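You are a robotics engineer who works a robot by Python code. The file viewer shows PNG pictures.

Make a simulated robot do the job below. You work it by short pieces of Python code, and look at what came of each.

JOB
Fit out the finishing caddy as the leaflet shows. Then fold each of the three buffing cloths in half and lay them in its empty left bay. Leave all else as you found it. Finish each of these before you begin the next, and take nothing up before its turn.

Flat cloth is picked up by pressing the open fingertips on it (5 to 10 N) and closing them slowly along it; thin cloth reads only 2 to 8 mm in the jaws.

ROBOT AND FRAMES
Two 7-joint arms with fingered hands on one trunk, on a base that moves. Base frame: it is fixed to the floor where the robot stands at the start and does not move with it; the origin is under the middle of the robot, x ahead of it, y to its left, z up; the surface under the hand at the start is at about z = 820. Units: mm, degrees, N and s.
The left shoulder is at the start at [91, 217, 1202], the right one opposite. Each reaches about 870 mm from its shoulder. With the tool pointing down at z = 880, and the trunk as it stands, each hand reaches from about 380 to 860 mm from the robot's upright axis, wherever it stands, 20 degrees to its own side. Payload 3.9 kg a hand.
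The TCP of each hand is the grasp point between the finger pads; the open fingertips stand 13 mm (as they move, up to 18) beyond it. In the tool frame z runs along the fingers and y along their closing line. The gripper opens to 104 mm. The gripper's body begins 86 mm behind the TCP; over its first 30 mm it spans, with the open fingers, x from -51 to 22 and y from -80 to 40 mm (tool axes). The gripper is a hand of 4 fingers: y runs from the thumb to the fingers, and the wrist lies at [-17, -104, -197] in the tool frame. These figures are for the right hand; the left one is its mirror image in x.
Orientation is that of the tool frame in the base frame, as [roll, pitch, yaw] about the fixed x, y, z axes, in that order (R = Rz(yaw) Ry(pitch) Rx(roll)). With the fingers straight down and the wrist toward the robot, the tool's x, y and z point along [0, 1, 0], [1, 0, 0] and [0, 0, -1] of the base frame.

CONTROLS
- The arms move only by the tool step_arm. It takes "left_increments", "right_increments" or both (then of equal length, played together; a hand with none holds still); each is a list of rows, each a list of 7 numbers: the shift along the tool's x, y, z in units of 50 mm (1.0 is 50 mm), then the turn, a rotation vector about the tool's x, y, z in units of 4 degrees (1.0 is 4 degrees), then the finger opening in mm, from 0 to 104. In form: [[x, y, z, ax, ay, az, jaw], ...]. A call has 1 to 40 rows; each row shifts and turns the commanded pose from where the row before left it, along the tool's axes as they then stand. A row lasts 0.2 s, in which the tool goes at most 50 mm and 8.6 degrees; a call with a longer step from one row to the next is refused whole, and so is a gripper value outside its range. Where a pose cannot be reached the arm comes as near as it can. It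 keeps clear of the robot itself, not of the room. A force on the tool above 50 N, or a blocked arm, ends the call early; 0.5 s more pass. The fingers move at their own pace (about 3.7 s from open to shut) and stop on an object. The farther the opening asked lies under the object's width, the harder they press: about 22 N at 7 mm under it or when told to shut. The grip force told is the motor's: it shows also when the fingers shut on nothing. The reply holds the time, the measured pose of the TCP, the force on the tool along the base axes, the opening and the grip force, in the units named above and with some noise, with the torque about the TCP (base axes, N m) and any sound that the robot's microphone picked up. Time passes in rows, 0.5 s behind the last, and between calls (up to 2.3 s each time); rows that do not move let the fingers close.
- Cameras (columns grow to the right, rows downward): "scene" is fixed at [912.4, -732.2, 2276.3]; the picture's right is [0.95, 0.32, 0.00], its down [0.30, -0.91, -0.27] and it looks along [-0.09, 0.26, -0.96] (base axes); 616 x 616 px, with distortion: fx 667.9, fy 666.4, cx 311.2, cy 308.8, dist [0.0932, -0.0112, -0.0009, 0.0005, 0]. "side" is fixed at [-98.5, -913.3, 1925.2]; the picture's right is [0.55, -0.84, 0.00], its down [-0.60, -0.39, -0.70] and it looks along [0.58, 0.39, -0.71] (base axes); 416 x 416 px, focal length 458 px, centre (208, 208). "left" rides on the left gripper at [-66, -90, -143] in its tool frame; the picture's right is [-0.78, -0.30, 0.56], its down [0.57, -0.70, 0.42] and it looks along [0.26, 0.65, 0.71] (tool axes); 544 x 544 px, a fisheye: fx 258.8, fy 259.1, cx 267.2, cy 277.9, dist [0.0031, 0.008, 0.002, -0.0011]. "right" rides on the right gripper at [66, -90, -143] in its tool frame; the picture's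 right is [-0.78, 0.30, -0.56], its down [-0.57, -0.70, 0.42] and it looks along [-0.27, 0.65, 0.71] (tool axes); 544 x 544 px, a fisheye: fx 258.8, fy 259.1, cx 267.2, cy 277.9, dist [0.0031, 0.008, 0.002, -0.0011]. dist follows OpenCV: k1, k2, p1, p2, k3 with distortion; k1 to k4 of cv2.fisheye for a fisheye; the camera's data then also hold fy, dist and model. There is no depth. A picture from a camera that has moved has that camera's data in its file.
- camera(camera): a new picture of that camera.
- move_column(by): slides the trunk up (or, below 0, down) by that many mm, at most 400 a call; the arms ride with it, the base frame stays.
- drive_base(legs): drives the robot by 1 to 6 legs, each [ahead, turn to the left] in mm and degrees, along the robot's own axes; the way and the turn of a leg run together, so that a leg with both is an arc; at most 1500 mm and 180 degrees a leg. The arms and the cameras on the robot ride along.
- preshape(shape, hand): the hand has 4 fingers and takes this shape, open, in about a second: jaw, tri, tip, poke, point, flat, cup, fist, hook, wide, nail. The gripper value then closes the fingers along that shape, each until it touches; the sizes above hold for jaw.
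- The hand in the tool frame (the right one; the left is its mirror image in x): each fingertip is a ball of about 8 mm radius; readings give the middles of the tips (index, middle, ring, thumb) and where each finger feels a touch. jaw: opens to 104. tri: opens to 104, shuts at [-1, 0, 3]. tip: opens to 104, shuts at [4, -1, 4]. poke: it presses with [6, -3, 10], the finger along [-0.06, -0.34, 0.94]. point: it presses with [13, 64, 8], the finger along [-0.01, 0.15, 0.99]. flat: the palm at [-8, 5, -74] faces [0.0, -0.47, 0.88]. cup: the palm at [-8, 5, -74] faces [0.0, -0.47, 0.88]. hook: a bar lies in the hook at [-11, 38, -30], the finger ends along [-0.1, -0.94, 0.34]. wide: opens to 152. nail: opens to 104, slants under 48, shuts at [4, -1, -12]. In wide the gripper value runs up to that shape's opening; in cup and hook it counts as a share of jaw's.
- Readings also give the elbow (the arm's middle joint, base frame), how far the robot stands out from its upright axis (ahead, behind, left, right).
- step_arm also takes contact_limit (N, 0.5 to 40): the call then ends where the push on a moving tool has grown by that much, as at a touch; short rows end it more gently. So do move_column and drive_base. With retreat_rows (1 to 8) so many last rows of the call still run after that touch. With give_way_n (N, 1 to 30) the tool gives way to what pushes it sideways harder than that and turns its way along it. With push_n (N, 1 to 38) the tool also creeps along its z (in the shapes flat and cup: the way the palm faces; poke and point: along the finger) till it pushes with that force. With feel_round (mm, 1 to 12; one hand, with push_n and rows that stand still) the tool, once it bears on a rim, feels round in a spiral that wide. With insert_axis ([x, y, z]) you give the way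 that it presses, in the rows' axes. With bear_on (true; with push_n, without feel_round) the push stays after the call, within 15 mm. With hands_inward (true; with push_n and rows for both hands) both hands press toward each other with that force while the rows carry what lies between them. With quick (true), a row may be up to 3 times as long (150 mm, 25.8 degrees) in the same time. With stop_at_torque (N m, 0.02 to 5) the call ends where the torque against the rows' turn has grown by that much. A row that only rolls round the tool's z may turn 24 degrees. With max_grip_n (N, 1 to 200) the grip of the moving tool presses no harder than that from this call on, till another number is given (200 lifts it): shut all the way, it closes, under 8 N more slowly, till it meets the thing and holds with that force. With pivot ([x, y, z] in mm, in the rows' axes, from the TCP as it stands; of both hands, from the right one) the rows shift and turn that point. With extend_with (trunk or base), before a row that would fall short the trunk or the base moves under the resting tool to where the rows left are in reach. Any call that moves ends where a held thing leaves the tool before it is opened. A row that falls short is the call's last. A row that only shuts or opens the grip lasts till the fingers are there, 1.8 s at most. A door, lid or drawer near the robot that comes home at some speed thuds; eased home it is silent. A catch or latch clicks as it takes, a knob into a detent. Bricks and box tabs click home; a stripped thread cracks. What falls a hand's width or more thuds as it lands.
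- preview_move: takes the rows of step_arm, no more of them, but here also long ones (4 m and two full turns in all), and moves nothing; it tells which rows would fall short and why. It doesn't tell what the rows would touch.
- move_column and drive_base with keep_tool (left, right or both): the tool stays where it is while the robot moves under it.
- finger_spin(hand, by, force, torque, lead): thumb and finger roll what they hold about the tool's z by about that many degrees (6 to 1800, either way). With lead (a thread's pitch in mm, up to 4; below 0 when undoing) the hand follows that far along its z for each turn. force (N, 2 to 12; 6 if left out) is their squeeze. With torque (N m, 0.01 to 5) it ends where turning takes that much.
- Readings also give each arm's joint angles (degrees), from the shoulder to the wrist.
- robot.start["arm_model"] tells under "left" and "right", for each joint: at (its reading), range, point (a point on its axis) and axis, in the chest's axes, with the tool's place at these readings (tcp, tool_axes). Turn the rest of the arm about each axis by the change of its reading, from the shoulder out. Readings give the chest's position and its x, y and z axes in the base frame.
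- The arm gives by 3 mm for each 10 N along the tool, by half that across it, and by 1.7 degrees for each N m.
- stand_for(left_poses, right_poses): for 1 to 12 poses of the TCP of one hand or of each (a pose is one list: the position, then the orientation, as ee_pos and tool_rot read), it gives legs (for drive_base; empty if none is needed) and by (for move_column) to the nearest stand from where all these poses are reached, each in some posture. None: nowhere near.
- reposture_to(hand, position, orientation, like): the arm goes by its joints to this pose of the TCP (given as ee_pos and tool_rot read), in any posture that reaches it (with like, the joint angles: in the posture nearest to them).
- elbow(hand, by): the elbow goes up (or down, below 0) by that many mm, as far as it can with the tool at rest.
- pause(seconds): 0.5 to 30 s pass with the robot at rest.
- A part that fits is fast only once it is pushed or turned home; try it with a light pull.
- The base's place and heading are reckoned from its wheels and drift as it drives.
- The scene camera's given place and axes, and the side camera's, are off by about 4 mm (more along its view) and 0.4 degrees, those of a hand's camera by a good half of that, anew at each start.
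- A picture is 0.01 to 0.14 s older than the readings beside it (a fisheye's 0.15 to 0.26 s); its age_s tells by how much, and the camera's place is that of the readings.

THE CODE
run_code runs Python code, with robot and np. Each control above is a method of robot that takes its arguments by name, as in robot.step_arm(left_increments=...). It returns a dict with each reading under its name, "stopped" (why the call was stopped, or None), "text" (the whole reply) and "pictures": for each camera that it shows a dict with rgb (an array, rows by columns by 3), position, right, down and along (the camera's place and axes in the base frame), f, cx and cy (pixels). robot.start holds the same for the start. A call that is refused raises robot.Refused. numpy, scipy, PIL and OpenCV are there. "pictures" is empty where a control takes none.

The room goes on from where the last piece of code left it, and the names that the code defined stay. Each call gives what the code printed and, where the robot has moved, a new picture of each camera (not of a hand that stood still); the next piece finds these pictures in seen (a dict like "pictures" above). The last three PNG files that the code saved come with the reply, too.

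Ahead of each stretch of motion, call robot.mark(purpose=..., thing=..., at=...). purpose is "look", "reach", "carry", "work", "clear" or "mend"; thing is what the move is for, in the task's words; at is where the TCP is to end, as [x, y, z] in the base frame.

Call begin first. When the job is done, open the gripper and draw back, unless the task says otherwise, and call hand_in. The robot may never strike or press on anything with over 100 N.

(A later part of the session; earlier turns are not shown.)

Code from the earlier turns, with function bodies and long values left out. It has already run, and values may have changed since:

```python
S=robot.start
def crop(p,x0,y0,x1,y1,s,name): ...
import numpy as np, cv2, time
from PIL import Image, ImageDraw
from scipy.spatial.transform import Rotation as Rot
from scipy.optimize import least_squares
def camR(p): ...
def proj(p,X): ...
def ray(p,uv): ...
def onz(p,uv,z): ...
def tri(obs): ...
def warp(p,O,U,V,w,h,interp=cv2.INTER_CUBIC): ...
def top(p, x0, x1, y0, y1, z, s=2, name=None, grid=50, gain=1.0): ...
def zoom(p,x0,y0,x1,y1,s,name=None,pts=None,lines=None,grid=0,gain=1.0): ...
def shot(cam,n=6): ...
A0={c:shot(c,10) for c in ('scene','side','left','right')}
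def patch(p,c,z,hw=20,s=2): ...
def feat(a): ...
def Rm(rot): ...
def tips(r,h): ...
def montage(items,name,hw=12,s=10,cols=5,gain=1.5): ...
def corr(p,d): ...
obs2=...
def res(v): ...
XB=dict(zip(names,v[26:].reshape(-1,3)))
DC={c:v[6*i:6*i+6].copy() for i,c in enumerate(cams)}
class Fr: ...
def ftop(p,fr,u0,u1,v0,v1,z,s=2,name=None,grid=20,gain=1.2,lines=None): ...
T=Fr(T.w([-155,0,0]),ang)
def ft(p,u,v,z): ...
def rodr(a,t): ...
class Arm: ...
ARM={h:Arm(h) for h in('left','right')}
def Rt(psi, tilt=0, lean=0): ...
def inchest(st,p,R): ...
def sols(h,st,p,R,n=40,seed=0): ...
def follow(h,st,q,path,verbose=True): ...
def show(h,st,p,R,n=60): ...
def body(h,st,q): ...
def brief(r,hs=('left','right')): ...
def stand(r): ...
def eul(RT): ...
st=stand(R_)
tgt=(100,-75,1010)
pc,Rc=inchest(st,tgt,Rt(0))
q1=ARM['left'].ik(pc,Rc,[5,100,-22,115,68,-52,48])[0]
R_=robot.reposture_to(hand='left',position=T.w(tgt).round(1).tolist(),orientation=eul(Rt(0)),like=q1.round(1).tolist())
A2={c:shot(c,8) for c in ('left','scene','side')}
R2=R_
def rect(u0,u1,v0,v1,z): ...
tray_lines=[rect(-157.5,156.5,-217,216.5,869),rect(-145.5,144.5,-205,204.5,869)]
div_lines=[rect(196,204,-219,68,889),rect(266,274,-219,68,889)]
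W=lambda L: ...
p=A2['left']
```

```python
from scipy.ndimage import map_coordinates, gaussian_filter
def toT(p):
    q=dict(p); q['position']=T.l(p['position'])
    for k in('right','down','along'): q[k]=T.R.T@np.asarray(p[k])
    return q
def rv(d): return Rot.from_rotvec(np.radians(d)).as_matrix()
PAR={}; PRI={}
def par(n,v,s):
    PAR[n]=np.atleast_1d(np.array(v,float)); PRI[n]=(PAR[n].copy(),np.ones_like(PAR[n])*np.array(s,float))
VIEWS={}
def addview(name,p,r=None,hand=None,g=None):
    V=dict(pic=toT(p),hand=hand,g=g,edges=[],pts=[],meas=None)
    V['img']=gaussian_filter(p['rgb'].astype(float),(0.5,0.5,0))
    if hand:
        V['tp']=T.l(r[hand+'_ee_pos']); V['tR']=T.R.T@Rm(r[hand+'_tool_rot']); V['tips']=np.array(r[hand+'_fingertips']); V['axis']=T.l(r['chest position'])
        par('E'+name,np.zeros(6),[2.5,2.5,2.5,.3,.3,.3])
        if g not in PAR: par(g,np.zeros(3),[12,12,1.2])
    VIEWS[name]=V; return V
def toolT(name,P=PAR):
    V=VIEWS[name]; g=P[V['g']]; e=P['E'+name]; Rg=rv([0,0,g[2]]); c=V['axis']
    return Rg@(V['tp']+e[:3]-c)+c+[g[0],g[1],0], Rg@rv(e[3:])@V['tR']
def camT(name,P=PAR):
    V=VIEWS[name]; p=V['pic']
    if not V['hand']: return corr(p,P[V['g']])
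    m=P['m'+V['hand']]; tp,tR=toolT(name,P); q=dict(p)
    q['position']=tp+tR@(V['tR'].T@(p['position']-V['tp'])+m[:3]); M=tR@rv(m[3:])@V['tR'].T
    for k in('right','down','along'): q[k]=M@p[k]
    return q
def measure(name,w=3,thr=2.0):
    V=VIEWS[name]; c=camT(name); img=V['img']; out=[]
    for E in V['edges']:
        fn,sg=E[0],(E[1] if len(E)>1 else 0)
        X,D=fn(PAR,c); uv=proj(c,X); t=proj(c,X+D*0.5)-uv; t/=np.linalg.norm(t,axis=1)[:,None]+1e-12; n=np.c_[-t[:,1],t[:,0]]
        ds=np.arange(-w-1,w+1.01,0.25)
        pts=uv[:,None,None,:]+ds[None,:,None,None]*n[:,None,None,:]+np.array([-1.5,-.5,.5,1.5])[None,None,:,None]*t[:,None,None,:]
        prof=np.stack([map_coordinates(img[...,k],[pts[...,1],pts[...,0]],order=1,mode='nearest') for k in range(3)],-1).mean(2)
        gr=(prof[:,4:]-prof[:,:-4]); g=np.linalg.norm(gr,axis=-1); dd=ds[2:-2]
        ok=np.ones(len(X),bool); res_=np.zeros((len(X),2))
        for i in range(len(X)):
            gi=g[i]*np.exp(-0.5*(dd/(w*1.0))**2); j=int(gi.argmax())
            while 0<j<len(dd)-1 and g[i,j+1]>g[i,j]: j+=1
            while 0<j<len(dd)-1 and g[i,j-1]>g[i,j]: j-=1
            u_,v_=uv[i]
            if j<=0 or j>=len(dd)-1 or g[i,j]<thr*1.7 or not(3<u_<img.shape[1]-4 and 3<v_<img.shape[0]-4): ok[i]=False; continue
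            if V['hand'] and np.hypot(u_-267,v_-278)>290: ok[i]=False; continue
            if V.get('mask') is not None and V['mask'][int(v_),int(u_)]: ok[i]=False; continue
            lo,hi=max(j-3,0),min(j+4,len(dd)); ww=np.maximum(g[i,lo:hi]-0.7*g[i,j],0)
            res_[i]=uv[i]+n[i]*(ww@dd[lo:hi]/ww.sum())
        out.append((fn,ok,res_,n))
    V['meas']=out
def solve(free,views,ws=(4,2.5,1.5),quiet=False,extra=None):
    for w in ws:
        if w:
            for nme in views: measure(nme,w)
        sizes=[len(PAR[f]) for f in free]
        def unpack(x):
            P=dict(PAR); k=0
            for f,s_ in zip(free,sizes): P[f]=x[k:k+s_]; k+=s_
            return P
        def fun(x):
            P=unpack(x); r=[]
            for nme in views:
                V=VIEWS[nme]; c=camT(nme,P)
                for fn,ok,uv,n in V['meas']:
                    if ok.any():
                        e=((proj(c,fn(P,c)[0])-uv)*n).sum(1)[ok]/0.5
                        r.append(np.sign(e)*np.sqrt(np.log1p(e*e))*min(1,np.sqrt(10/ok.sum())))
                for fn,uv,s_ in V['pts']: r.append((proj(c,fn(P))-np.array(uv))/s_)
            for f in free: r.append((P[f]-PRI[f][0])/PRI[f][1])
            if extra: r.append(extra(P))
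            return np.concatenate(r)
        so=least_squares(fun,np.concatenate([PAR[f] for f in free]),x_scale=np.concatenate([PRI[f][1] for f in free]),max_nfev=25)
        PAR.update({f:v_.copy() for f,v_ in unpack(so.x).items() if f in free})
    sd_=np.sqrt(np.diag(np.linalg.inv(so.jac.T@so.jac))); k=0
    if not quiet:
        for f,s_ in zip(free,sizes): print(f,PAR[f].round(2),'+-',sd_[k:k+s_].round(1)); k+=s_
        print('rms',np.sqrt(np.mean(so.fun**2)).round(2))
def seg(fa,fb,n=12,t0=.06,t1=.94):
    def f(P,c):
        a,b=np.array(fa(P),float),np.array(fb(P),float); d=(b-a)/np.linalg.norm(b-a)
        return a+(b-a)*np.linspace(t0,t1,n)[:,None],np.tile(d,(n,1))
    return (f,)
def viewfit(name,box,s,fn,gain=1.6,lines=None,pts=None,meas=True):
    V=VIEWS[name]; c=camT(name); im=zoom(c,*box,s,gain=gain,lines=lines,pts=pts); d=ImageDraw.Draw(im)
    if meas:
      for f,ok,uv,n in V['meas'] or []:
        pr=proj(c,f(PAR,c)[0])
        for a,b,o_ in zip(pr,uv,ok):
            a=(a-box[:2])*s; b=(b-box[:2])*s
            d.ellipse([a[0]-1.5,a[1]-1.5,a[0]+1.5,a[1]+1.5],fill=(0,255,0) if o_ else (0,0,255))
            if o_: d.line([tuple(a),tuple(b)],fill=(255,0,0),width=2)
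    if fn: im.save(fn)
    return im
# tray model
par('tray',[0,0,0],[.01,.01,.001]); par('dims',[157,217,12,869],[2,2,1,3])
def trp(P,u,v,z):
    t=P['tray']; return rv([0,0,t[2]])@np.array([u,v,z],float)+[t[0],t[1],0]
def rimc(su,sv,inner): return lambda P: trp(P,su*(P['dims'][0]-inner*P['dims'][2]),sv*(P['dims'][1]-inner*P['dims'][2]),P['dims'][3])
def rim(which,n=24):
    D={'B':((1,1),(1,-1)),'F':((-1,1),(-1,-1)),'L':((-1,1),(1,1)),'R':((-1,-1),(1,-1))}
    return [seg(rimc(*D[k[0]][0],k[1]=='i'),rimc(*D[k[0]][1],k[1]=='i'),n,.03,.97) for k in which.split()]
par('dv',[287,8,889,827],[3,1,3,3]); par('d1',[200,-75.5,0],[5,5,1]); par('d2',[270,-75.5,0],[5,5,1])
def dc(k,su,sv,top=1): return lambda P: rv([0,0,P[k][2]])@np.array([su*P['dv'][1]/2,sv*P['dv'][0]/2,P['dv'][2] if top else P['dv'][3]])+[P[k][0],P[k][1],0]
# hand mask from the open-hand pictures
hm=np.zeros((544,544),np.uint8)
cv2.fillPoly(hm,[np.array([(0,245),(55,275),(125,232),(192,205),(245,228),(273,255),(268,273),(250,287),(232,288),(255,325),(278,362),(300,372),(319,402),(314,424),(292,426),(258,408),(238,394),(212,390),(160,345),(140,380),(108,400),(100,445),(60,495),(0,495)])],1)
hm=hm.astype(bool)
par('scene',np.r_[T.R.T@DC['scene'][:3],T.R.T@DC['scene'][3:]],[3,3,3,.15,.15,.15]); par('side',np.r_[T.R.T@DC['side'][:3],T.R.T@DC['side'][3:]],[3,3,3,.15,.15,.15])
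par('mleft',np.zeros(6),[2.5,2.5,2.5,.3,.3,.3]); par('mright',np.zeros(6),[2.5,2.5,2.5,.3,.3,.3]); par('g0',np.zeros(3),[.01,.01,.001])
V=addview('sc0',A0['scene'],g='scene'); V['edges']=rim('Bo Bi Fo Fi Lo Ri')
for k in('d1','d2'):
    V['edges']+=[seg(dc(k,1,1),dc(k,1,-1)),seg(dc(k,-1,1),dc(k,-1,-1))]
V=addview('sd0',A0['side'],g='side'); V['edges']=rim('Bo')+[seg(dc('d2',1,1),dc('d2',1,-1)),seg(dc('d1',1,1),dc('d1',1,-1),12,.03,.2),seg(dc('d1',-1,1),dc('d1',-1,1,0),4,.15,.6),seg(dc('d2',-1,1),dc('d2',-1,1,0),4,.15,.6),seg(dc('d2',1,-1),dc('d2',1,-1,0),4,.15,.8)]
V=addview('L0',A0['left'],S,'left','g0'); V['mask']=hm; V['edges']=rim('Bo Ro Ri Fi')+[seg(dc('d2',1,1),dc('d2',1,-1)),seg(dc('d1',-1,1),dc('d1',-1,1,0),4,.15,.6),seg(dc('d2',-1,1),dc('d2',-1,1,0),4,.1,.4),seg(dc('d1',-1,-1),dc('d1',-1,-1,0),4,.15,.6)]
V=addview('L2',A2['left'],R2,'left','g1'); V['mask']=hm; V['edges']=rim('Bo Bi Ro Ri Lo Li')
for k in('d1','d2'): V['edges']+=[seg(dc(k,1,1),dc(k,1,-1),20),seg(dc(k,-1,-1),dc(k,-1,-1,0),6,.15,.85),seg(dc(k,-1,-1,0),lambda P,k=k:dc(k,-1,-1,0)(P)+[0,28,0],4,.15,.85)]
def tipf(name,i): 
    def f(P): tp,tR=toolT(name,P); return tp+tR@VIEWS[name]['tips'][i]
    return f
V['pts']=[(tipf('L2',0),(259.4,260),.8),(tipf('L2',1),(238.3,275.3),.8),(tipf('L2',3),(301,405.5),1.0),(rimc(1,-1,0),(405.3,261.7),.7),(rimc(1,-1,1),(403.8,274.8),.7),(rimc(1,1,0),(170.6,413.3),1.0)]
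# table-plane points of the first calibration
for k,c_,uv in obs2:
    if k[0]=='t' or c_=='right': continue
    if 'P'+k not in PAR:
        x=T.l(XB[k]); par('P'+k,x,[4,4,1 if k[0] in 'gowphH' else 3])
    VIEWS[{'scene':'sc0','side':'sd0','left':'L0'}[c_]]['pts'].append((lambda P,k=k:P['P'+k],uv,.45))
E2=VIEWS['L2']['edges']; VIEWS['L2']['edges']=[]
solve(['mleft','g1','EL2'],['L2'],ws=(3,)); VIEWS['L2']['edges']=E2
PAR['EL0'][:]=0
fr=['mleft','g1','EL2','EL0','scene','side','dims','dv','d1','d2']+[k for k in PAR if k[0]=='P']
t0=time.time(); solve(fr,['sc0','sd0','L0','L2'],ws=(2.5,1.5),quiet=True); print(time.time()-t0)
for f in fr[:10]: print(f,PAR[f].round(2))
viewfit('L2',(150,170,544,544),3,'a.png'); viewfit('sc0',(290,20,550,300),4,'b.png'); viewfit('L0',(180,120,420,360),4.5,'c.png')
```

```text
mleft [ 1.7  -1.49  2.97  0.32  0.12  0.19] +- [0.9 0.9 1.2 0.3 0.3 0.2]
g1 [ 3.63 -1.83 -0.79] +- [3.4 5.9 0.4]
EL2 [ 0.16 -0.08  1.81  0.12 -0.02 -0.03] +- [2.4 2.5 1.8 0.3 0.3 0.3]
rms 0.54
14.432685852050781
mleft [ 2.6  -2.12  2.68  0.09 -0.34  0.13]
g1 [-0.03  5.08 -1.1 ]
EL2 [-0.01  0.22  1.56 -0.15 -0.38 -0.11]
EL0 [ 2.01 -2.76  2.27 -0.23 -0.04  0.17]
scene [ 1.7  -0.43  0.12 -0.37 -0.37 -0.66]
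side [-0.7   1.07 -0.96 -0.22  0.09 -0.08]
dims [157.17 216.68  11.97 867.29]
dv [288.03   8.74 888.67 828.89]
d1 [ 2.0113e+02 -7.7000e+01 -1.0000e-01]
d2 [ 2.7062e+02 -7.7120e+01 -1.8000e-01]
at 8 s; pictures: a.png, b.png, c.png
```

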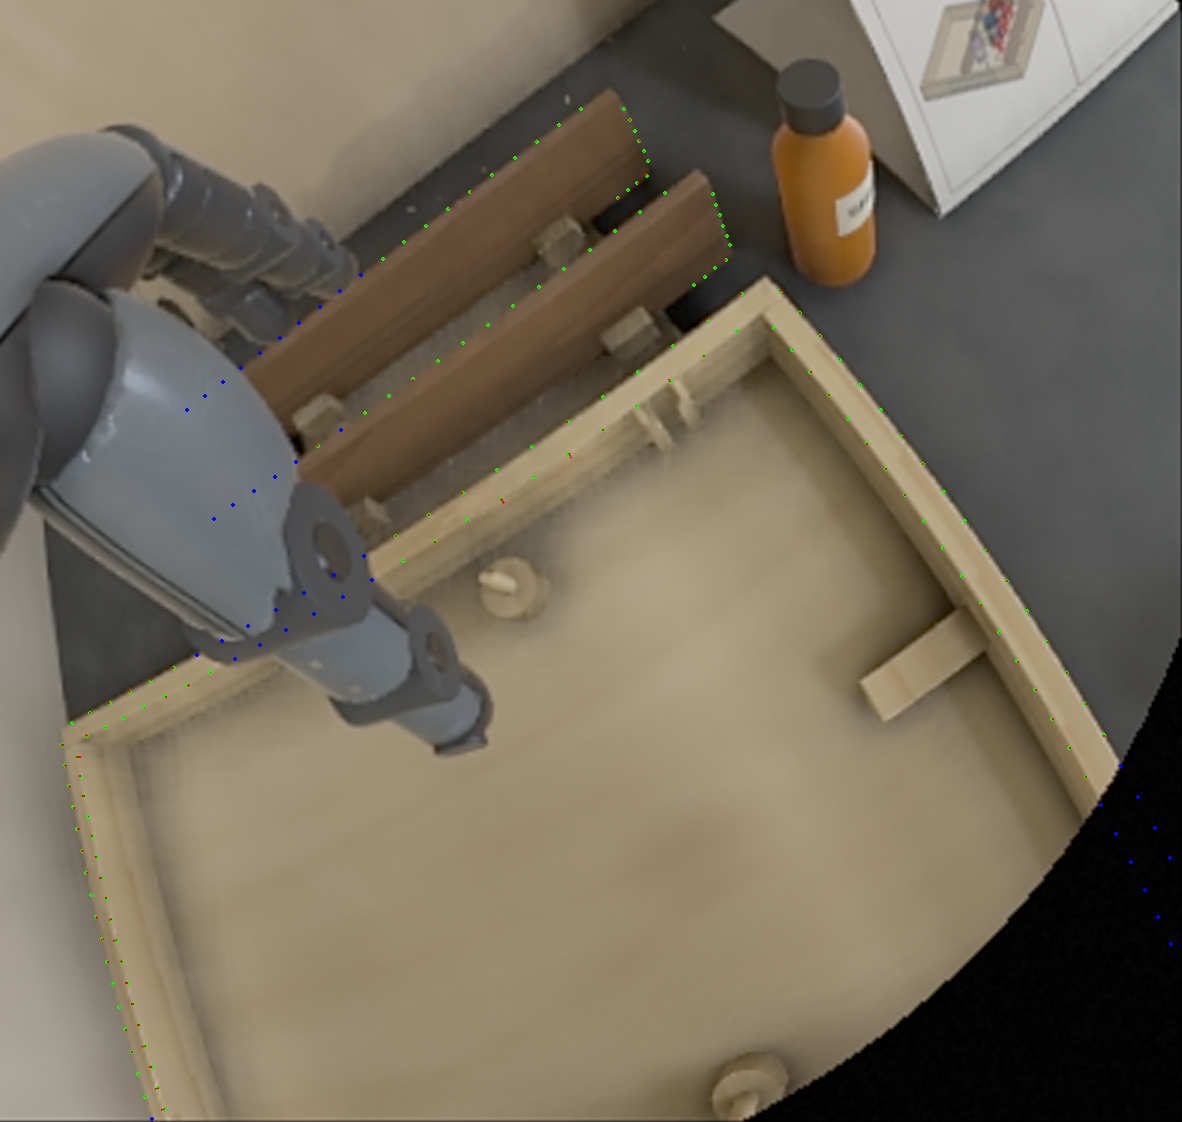

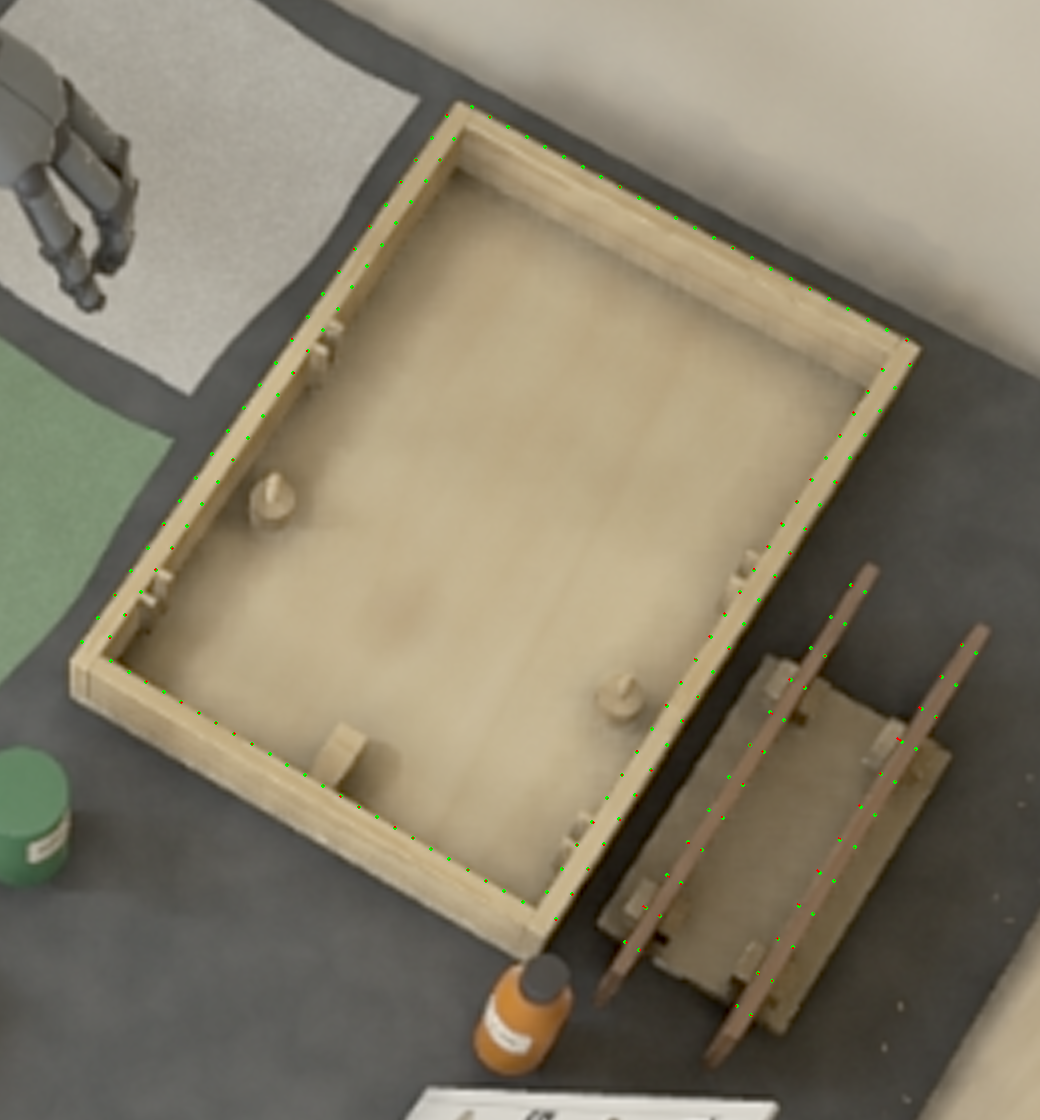

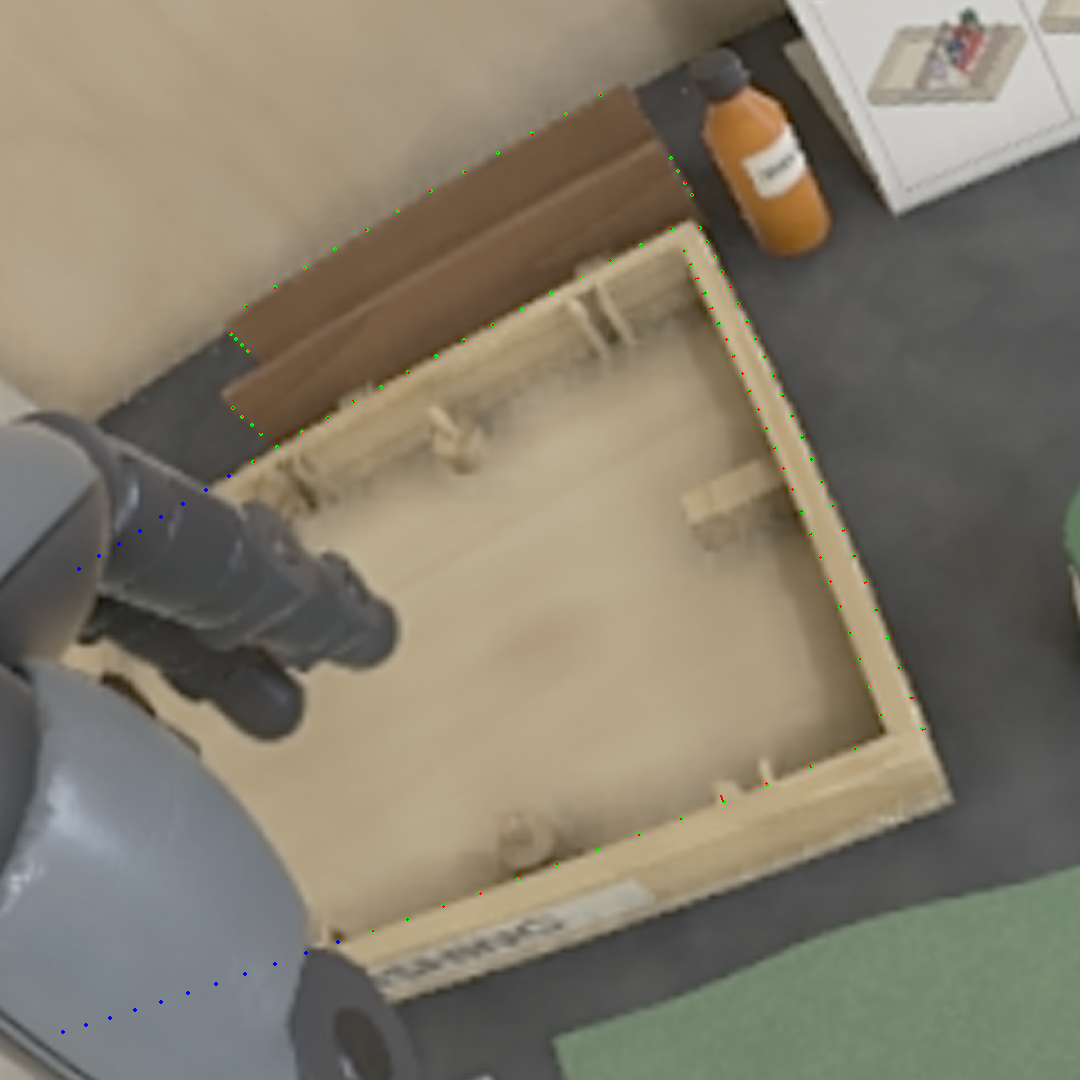

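```python
np.set_printoptions(suppress=True,linewidth=160)
CUR={'left':'L2'}
def cmap(h):
    V=VIEWS[CUR[h]]; g=PAR[V['g']]; e=PAR['E'+CUR[h]]; return rv([0,0,g[2]]),V['axis'],np.array([g[0],g[1],0]),e[:3],rv(e[3:])
def told(h,p,R):
    Rg,c,g,e,Re=cmap(h); return Rg.T@(np.asarray(p,float)-c-g)+c-e, Re.T@Rg.T@R
def true(h,r=None):
    r=r or R_; Rg,c,g,e,Re=cmap(h); return Rg@(T.l(r[h+'_ee_pos'])+e-c)+c+g, Rg@Re@T.R.T@Rm(r[h+'_tool_rot'])
def angs(R):
    # psi, tilt, lean of a tool orientation in the T frame
    R0=np.array([[0,1,0],[1,0,0],[0,0,-1.]]).T
    a=Rot.from_matrix(R@R0.T).as_euler('ZXY',degrees=True); return a
def dense(p0,R0,wps,blend=40):
    Ps=[np.array(p0,float)]+[np.array(w[0],float) for w in wps]; Rs=[R0]+[w[1] for w in wps]
    Ls=[max(np.linalg.norm(Ps[i+1]-Ps[i]),np.degrees(np.linalg.norm(Rot.from_matrix(Rs[i+1]@Rs[i].T).as_rotvec()))*5.8,1e-3) for i in range(len(wps))]
    cum=np.r_[0,np.cumsum(Ls)]
    def lin(s):
        i=int(np.clip(np.searchsorted(cum,s)-1,0,len(Ls)-1)); f=(s-cum[i])/Ls[i]
        return Ps[i]+(Ps[i+1]-Ps[i])*f, Rot.from_rotvec(Rot.from_matrix(Rs[i+1]@Rs[i].T).as_rotvec()*f).as_matrix()@Rs[i]
    def mix(a,b,f): return a[0]+(b[0]-a[0])*f, Rot.from_rotvec(Rot.from_matrix(b[1]@a[1].T).as_rotvec()*f).as_matrix()@a[1]
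    def at(s):
        for i in range(1,len(Ls)):
            bl=wps[i-1][3] if len(wps[i-1])>3 else blend
            b=min(bl,Ls[i-1]*.5,Ls[i]*.5)
            if b>0 and abs(s-cum[i])<b:
                f=(s-cum[i]+b)/(2*b); A,C,B=lin(cum[i]-b),(Ps[i],Rs[i]),lin(cum[i]+b)
                return mix(mix(A,C,f),mix(C,B,f),f)
        return lin(s)
    return at,cum
def profile(L,vmax,acc,n=None,v_end=0):
    ss=np.linspace(0,L,400); v=np.minimum(vmax,np.minimum(np.sqrt(2*acc*(ss+.5)),np.sqrt(2*acc*.6*(L-ss+.5)+v_end**2)))
    t=np.r_[0,np.cumsum(np.diff(ss)/((v[1:]+v[:-1])/2))]; m=max(int(np.ceil(t[-1]/0.2)),1)
    if n: m=max(m,n)
    return np.interp(np.linspace(0,t[-1],m+1)[1:],t,ss)
JAW={'left':104,'right':104}
def mkrows(h,wps,vmax=200,acc=400,n=None,blend=40,start=None):
    p0,R0=start or true(h); at,cum=dense(p0,R0,wps,blend); ss=profile(cum[-1],vmax,acc,n)
    rows=[]; p,R=told(h,p0,R0); poses=[]
    for s in ss:
        a=at(s); poses.append(a); q,Q=told(h,*a); i=int(np.clip(np.searchsorted(cum,s-1e-6)-1,0,len(wps)-1))
        rows.append(list(R.T@(q-p)/50)+list(np.degrees(Rot.from_matrix(R.T@Q).as_rotvec())/4)+[float(wps[i][2])]); p,R=q,Q
    return [[round(float(x),5) for x in r] for r in rows],poses
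def rep(h,r=None):
    r=r or R_; p,R=true(h,r)
    print('t %.1f'%r['t'],h,'T',p.round(1),'ang',angs(R).round(2),'F',(T.R.T@r[h+'_ft_force']).round(1),'M',(T.R.T@r[h+'_moment']).round(2),'w',r[h+'_width'],'gf',r[h+'_grasp_force'],'| stopped:',r['stopped'])
    print('    q',r[h+'_joint angles'],'elbow',T.l(r[h+'_elbow']).round(0),'chest z',r['chest position'][2])
    std={'t','trunk travel left (down, up)','robot x, y, heading','stands out','chest position','chest axes'}|{a+'_'+b for a in('left','right') for b in('ee_pos','tool_rot','ft_force','moment','width','grasp_force','shape','fingertips','joint angles','elbow')}
    for l in r['text'].split('\n'):
        if l and l.split(':')[0] not in std and not l.startswith('at '): print('    >>',l)
def go(h,wps,vmax=200,acc=400,n=None,blend=40,hold=0,check=True,**kw):
    global R_
    rows,poses=mkrows(h,wps,vmax,acc,n,blend); rows+=[[0]*6+[rows[-1][6]]]*hold
    if check:
        pv=robot.preview_move(**{h+'_increments':rows})
        if not pv['text'].startswith('every row'): print(pv['text']); raise SystemExit('not moved')
    R_=robot.step_arm(**{h+'_increments':rows},**kw); JAW[h]=rows[-1][6]; print(len(rows),'rows'); rep(h); return R_
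def grip(h,w,n=1,**kw):
    global R_
    R_=robot.step_arm(**{h+'_increments':[[0]*6+[w]]*n},**kw); JAW[h]=w; rep(h); print('    tips',R_[h+'_fingertips']); return R_
def mark(pu,th,p): robot.mark(purpose=pu,thing=th,at=T.w(p).round(0).tolist())
print(true('left')[0],angs(true('left')[1]))
g1=np.array([PAR['d1'][0],PAR['d1'][1]-3,872])
mark('reach','near divider',g1)
go('left',[(g1+[0,0,65],Rt(0),36),(g1+[0,0,34],Rt(0),36)],n=11)
A3={c:shot(c,6) for c in ('left',)}; R3=R_
```

```text
[ 104.56812689  -83.14522231 1010.65897504] [-1.25415969 -0.25131897 -0.58471598]
11 rows
t 10.0 left T [201.5 -80.1 906.2] ang [0.15 0.14 0.22] F [0.2 0.4 0.7] M [-0.04  0.08 -0.02] w 35.5 gf 0.1 | stopped: None
    q [10.1, 92.8, -29.6, 89.6, 64.9, -42.0, 48.7] elbow [-234.   40. 1189.] chest z 1182.9
    >> left joints allow a turn about the tool's z of: [70.0, -110.0]
at 10 s; pictures: scene, left, side
```

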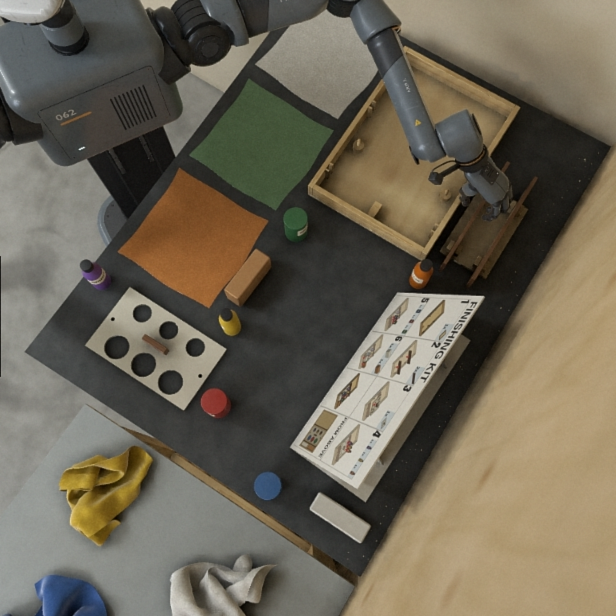

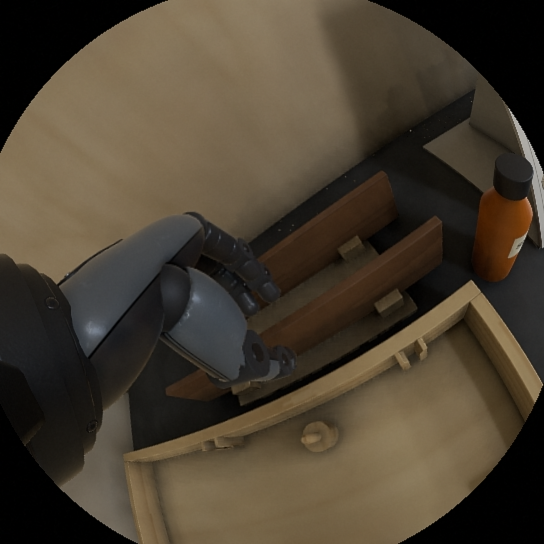

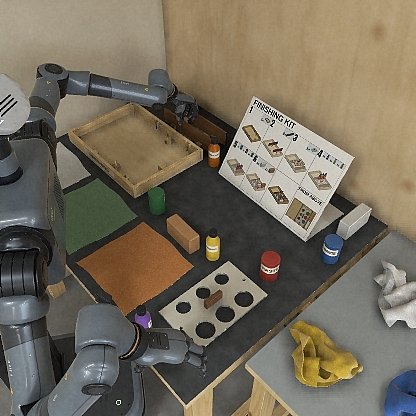

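```python
def handmask(name,rad=16):
    V=VIEWS[name]; m=np.zeros((544,544),np.uint8)
    cv2.fillPoly(m,[np.array([(0,245),(55,275),(125,232),(192,205),(215,222),(240,300),(278,345),(262,385),(238,394),(212,390),(160,345),(140,380),(108,400),(100,445),(60,495),(0,495)])],1)
    c=camT(name); tp,tR=toolT(name); uv=proj(c,tp+V['tips']@tR.T)
    for i,u_ in enumerate(uv):
        a=(205,230) if i<3 else (250,362)
        if V['hand']=='right': m=m
        cv2.line(m,a,(int(u_[0]),int(u_[1])),1,2*rad+(6 if i==3 else 0))
    V['mask']=m.astype(bool)
def newview(name,p,r,h,g,prev=None):
    V=addview(name,p,r,h,g)
    if prev: PAR['E'+name]=PAR['E'+prev].copy()
    handmask(name); return V
V=newview('L3',A3['left'],R3,'left','g1','L2')
V['edges']=rim('Bo Bi Ro Ri Li')
V['edges']+=[seg(dc('d2',1,1),dc('d2',1,-1),16,.45,.97),seg(dc('d1',1,1),dc('d1',1,-1),30,.02,.98)]
for k in('d1','d2'): V['edges']+=[seg(dc(k,-1,-1),dc(k,-1,-1,0),6,.15,.85),seg(dc(k,-1,-1,0),lambda P,k=k:dc(k,-1,-1,0)(P)+[0,36,0],4,.15,.85)]
V['edges']+=[seg(dc('d1',-1,1),dc('d1',-1,1,0),6,.15,.85),seg(dc('d1',-1,1,0),lambda P:dc('d1',-1,1,0)(P)+[0,-36,0],4,.15,.85)]
solve(['EL3'],['L3'],ws=(5,3,1.5))
viewfit('L3',(110,140,544,544),2.8,'a.png')
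tp,tR=toolT('L3'); viewfit('L3',(215,250,335,400),7,'b.png',gain=2.2,pts=tp+V['tips']@tR.T,meas=False); print(V['tips'])
zoom(A3['left'],380,320,450,385,14,'c.png',gain=1.6,grid=10)
```

```text
EL3 [-5.02  2.67  2.5  -0.66  0.23  0.98] +- [0.1 0.3 0.2 0.1 0.1 0.1]
rms 0.58
[[ -9.   26.2   4.1]
 [ 11.2  25.9   4.3]
 [ 32.   26.   -0.2]
 [ -0.1 -26.9   3.7]]
at 10 s; pictures: a.png, b.png, c.png
```

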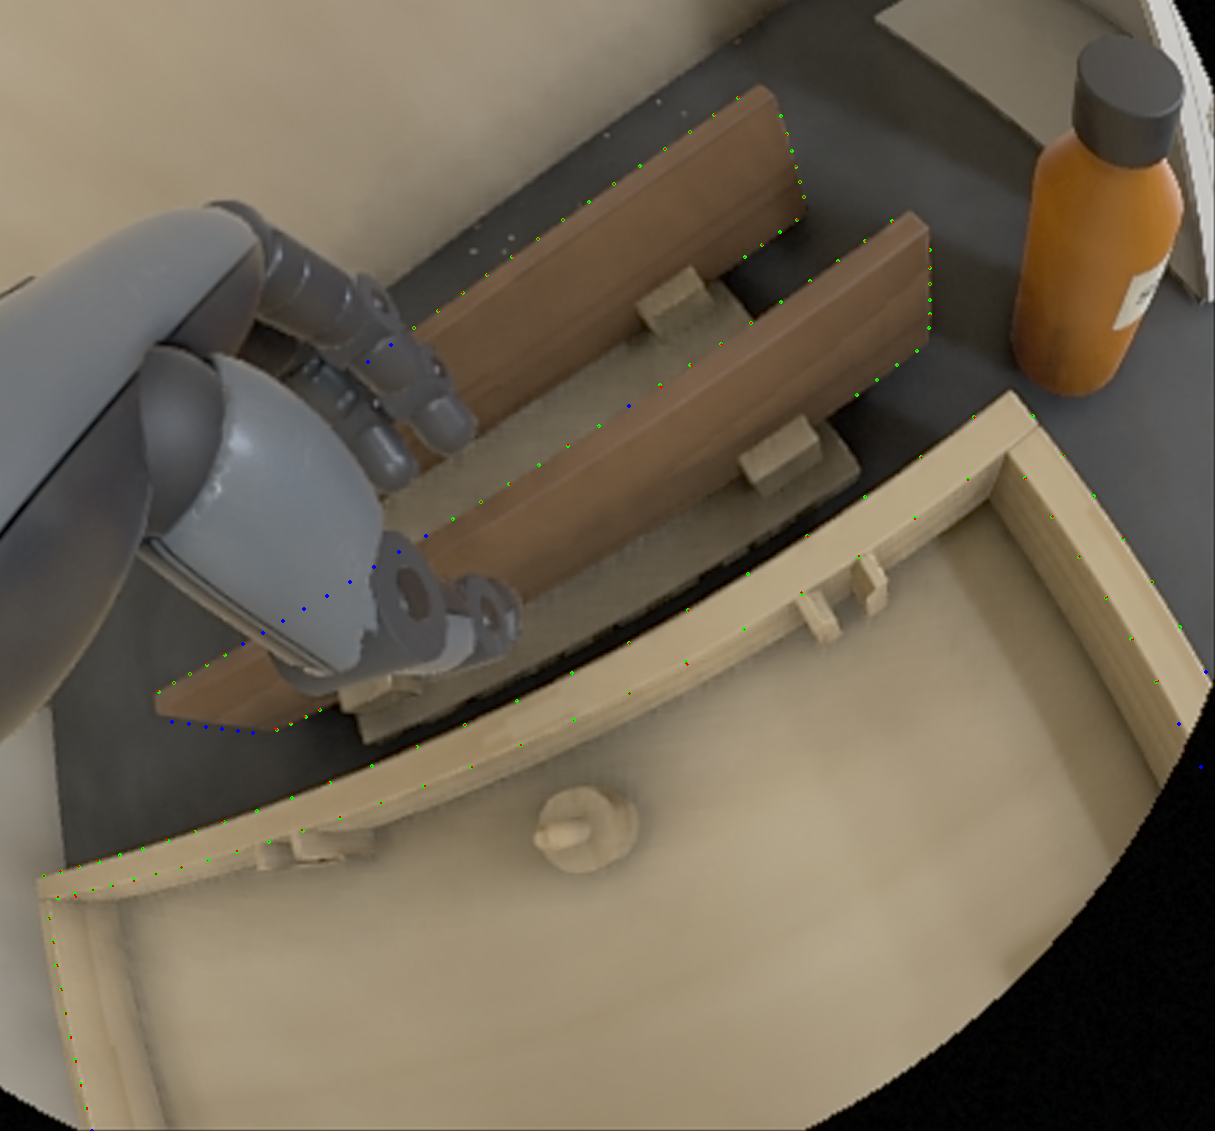

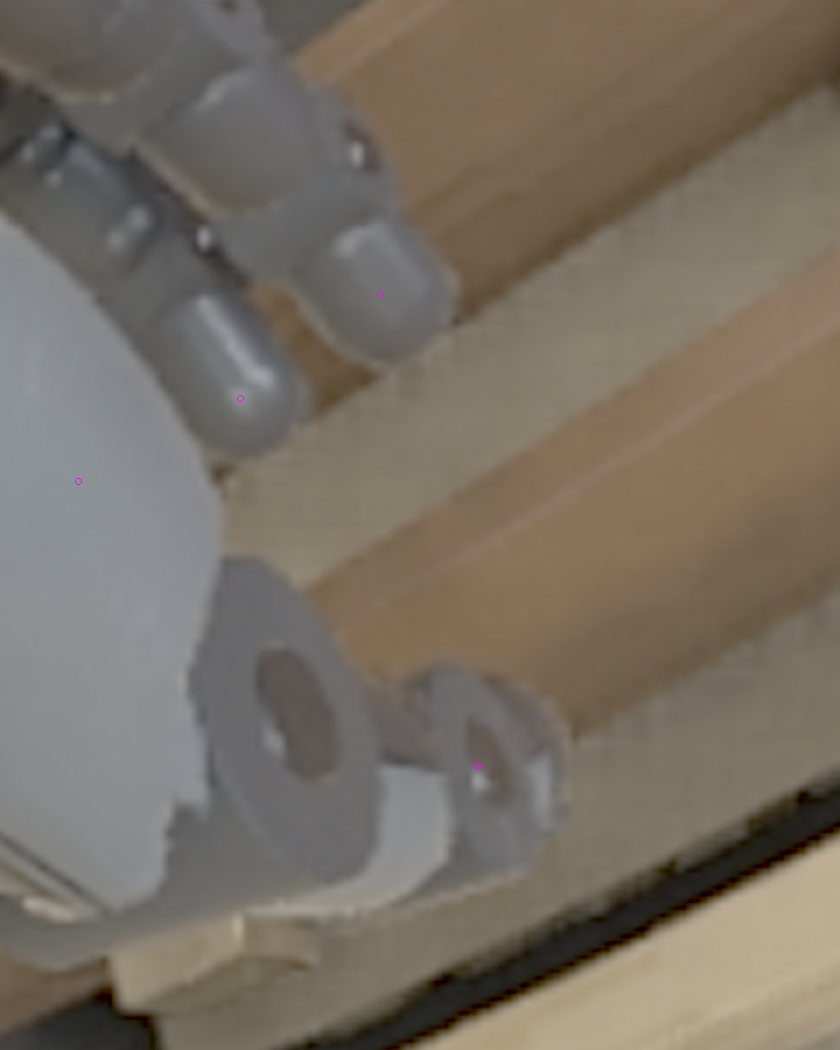

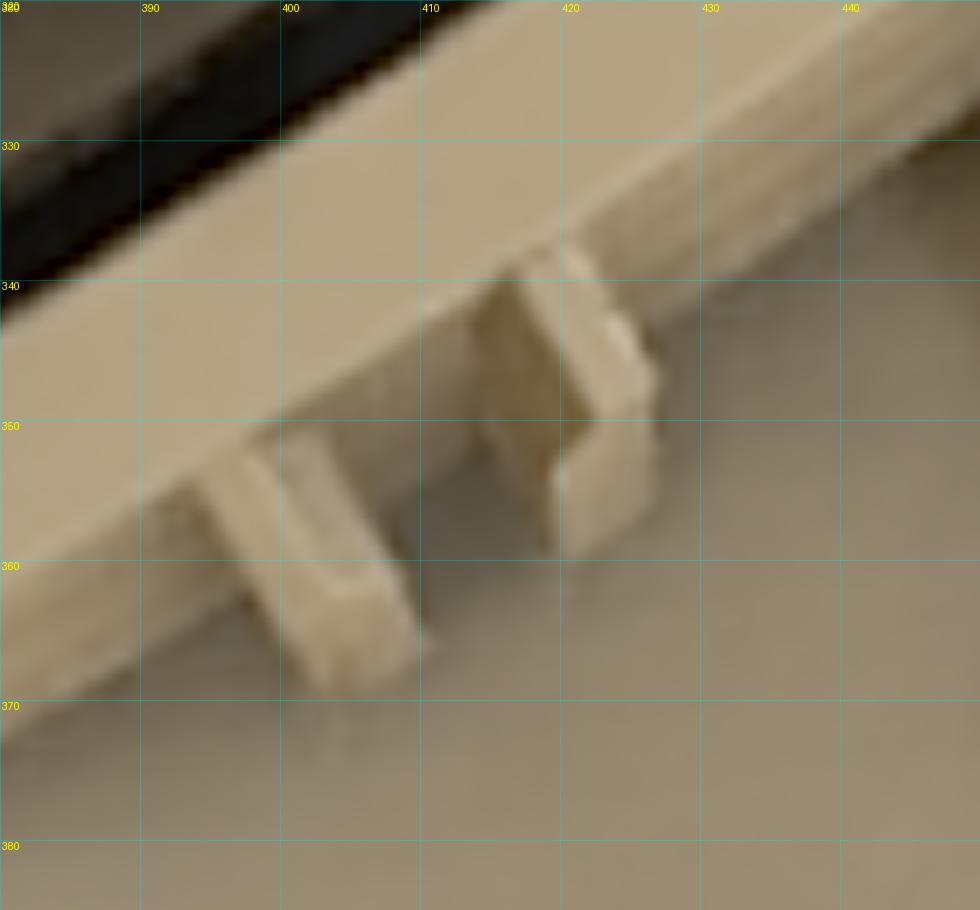

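```python
V=VIEWS['L3']; V['pts']=[(tipf('L3',0),(270.1,291.7),.8),(tipf('L3',1),(249.7,306.4),.8)]
V['mask'][385:410,160:215]=False
fr=['mleft','g1','EL2','EL3','EL0','scene','side','dims','dv','d1','d2']+[k for k in PAR if k[0]=='P']
solve(fr,['sc0','sd0','L0','L2','L3'],ws=(1.5,),quiet=True)
for f in fr[:11]: print(f,PAR[f].round(2))
c=camT('L3')
print('rib tops',onz(c,np.array([[394,354],[397.5,351.5],[416.5,339],[420.5,337],[404,362.5],[422.3,349.5],[426.5,347.5]]),PAR['dims'][3]).round(1))
CUR['left']='L3'; print(true('left')[0],angs(true('left')[1]))
g1=np.array([PAR['d1'][0],PAR['d1'][1]-3,872])
go('left',[(g1+[0,0,18],Rt(PAR['d1'][2]),36),(g1,Rt(PAR['d1'][2]),36)],vmax=80)
grip('left',0)
A4=shot('left'); R4=R_
```

```text
mleft [ 3.04 -2.18  2.26  0.12 -0.48  0.1 ]
g1 [-0.3   0.06 -0.61]
EL2 [ 2.41 -0.96  1.23  0.04 -0.47 -0.57]
EL3 [-2.43  0.97  2.26 -0.46  0.12  0.51]
EL0 [ 2.35 -2.66  1.98 -0.13 -0.02  0.12]
scene [ 1.68 -0.6   0.17 -0.36 -0.37 -0.67]
side [-0.62  1.3  -0.86 -0.23  0.11 -0.1 ]
dims [156.99 216.65  11.84 867.28]
dv [287.81   8.27 888.52 828.39]
d1 [201.36 -77.12  -0.19]
d2 [270.94 -77.16  -0.2 ]
rib tops [[ 144.9 -140.   867.3]
 [ 145.1 -143.   867.3]
 [ 145.2 -158.6  867.3]
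 [ 144.8 -161.6  867.3]
 [ 136.  -143.1  867.3]
 [ 136.7 -158.2  867.3]
 [ 136.3 -161.4  867.3]]
[196.57583013 -77.61225348 906.86449038] [ 1.25229425 -0.15790486  0.73265522]
4 rows
t 11.2 left T [201.2 -80.1 871.9] ang [-0.25 -0.16 -0.18] F [-0.2  0.4  0.5] M [-0.03  0.   -0.02] w 35.5 gf 0.2 | stopped: None
    q [10.7, 87.7, -31.4, 86.4, 60.2, -39.1, 47.9] elbow [-230.   36. 1163.] chest z 1182.9
    >> left joints allow a turn about the tool's z of: [70.0, -110.0]
t 13.3 left T [200.9 -80.1 872.5] ang [-0.35 -0.16 -0.18] F [0.6 0.4 1.2] M [-0.05 -0.02 -0.09] w 0.0 gf 22.3 | stopped: None
    q [10.6, 87.7, -31.4, 86.4, 60.2, -39.0, 47.8] elbow [-231.   37. 1163.] chest z 1182.9
    >> left_mean force: [0.25, 0.34, 0.65]
    >> left_touch: [[-6.9, 1.9, 5.0], [10.4, 1.8, 4.1], [29.8, 1.7, 1.0], [0.5, -6.9, 2.5]]
    >> right_mean force: [0.17, 0.1, 0.17]
    >> left joints allow a turn about the tool's z of: [70.0, -110.0]
    tips [[-7.3, 7.0, 5.3], [11.2, 7.8, 4.4], [30.0, 7.1, 1.3], [0.6, -11.7, 3.3]]
at 13 s; pictures: scene, left, side
```

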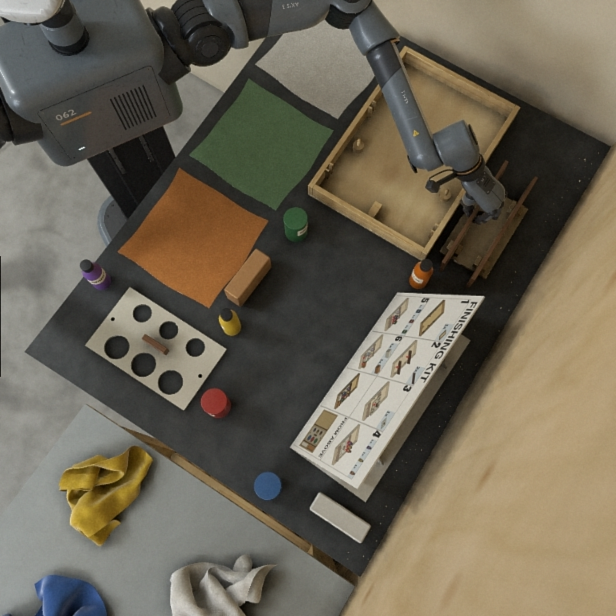

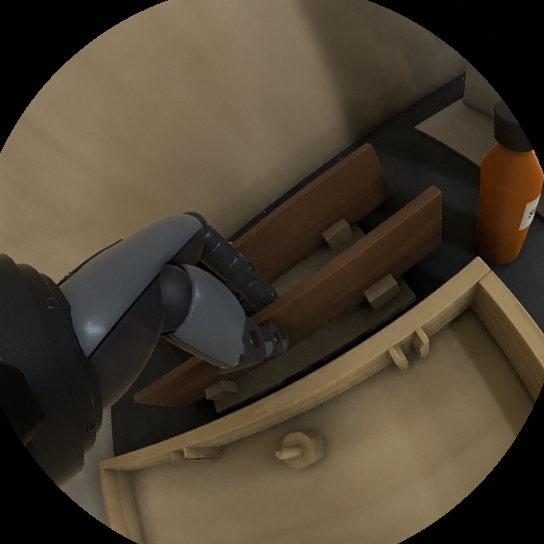

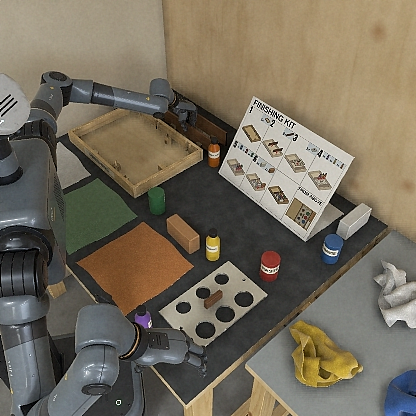

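```python
p0,_=true('left')
s1=np.array([-3,37.8,872])
mark('carry','near divider',s1)
go('left',[(p0+[0,0,85],Rt(-0.2),0,35),([110,-20,965],Rt(-45),0),(s1+[0,0,85],Rt(-90),0,30),(s1+[0,0,52],Rt(-90),0)],vmax=220,acc=300)
A5={c:shot(c,6) for c in('left','scene')}; R5=R_; print(R_['left_fingertips'])
```

```text
19 rows
t 17.7 left T [ -2.8  38.2 924.5] ang [-89.65  -0.03   0.14] F [-0.5  0.3 -0.4] M [-0.01 -0.08  0.03] w 0.0 gf 21.5 | stopped: None
    q [34.6, 116.7, -74.2, 77.7, 164.7, -71.8, -110.7] elbow [-275.   43. 1292.] chest z 1182.9
    >> left_touch: [[-6.6, 2.6, 4.4], [10.8, 0.8, 3.3], [30.3, 1.3, 1.0], [0.3, -5.7, 3.3]]
    >> left joints allow a turn about the tool's z of: [100.0, -90.0]
[[-7.3, 7.0, 5.3], [11.2, 7.8, 4.4], [29.7, 6.6, 0.2], [0.6, -11.7, 3.3]]
at 18 s; pictures: scene, left, side
```

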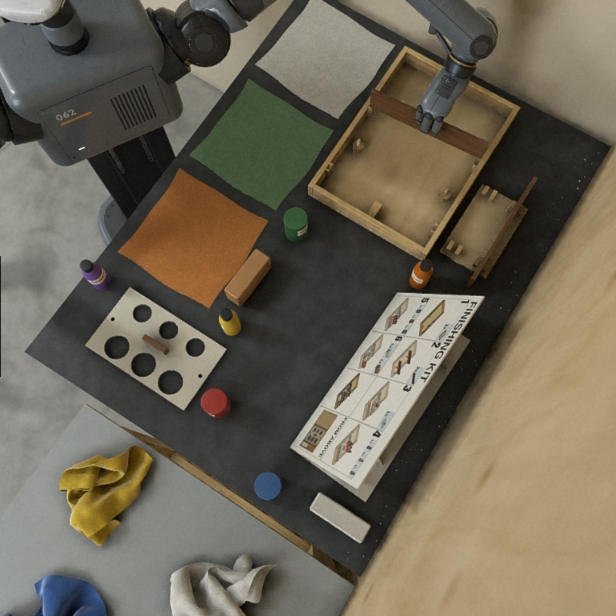

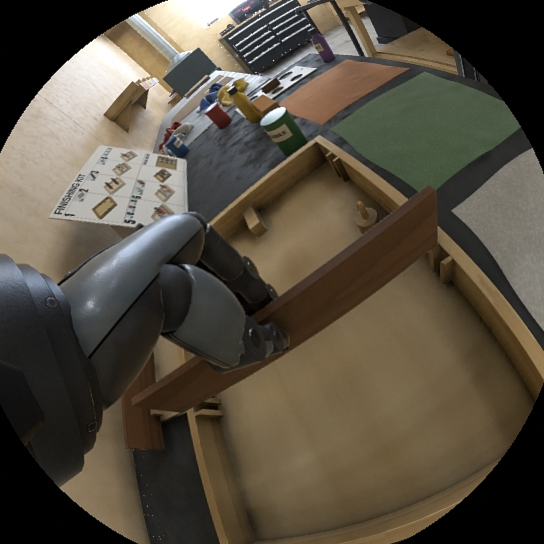

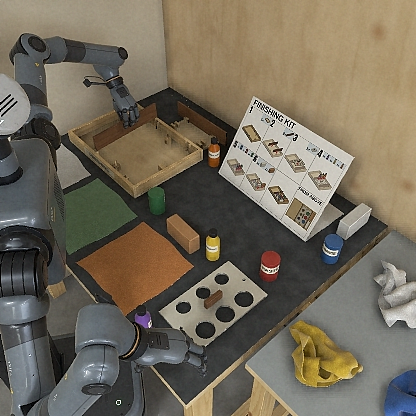

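```python
V=newview('L5',A5['left'],R5,'left','g1')
V['edges']=rim('Fo Fi Ro Ri Bo Bi Li')
# held divider: pose in the tool frame (centre of its top edge)
par('h1',[3,-2.5,-16,0,0,0],[2,1.5,2,2,1,1])
def hd(view,key,sx,sy,top=1):
    def f(P):
        tp,tR=toolT(view,P); h=P[key]
        return tp+tR@(h[:3]+rv(h[3:])@np.array([sx*P['dv'][0]/2,sy*P['dv'][1]/2,0 if top else P['dv'][2]-P['dv'][3]]))
    return f
def held_edges(view,key):
    H=lambda *a: hd(view,key,*a)
    return [seg(H(-1,1),H(1,1),30,.02,.98),seg(H(-1,-1,0),H(1,-1,0),30,.02,.98),seg(H(-1,-1),H(-1,-1,0),8,.1,.9),seg(H(1,-1),H(1,-1,0),8,.1,.9)]
V['mask'][385:425,130:215]=False
solve(['EL5'],['L5'],ws=(6,3,1.5))
V['edges']+=held_edges('L5','h1')
solve(['EL5','h1'],['L5'],ws=(4,2,1.5))
viewfit('L5',(100,120,544,544),2.8,'a.png')
Vs=addview('sc5',A5['scene'],g='scene'); H=lambda *a: hd('L5','h1',*a)
Vs['edges']=[seg(H(-1,-1),H(1,-1),20),seg(H(-1,1,0),H(1,1,0),20),seg(H(-1,1),H(-1,1,0),5,.15,.85),seg(H(1,1),H(1,1,0),5,.15,.85)]; measure('sc5',2)
viewfit('sc5',(350,70,510,190),7,'b.png')
zoom(A5['left'],395,175,485,305,8,'c.png',gain=2,grid=10)
for a in((-1,0,0),(1,0,0),(-1,0,1),(1,0,1)): print(a,H(*a)(PAR).round(1))
```

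```text
EL5 [-2.63 -1.76 -0.28 -0.24 -0.35  0.43] +- [0.4 0.3 0.2 0.1 0.2 0.1]
rms 0.34
EL5 [-2.63 -1.76 -0.28 -0.24 -0.35  0.43] +- [0.4 0.3 0.2 0.1 0.2 0.1]
h1 [  4.    -2.57 -17.1   -1.61   1.14  -1.97] +- [0.9 0.4 0.5 0.3 0.4 0.2]
rms 0.41
(-1, 0, 0) [-141.3   31.   875. ]
(1, 0, 0) [146.2  42.3 882.9]
(-1, 0, 1) [-143.    32.3  935.1]
(1, 0, 1) [144.5  43.6 943. ]
at 18 s; pictures: a.png, b.png, c.png
```

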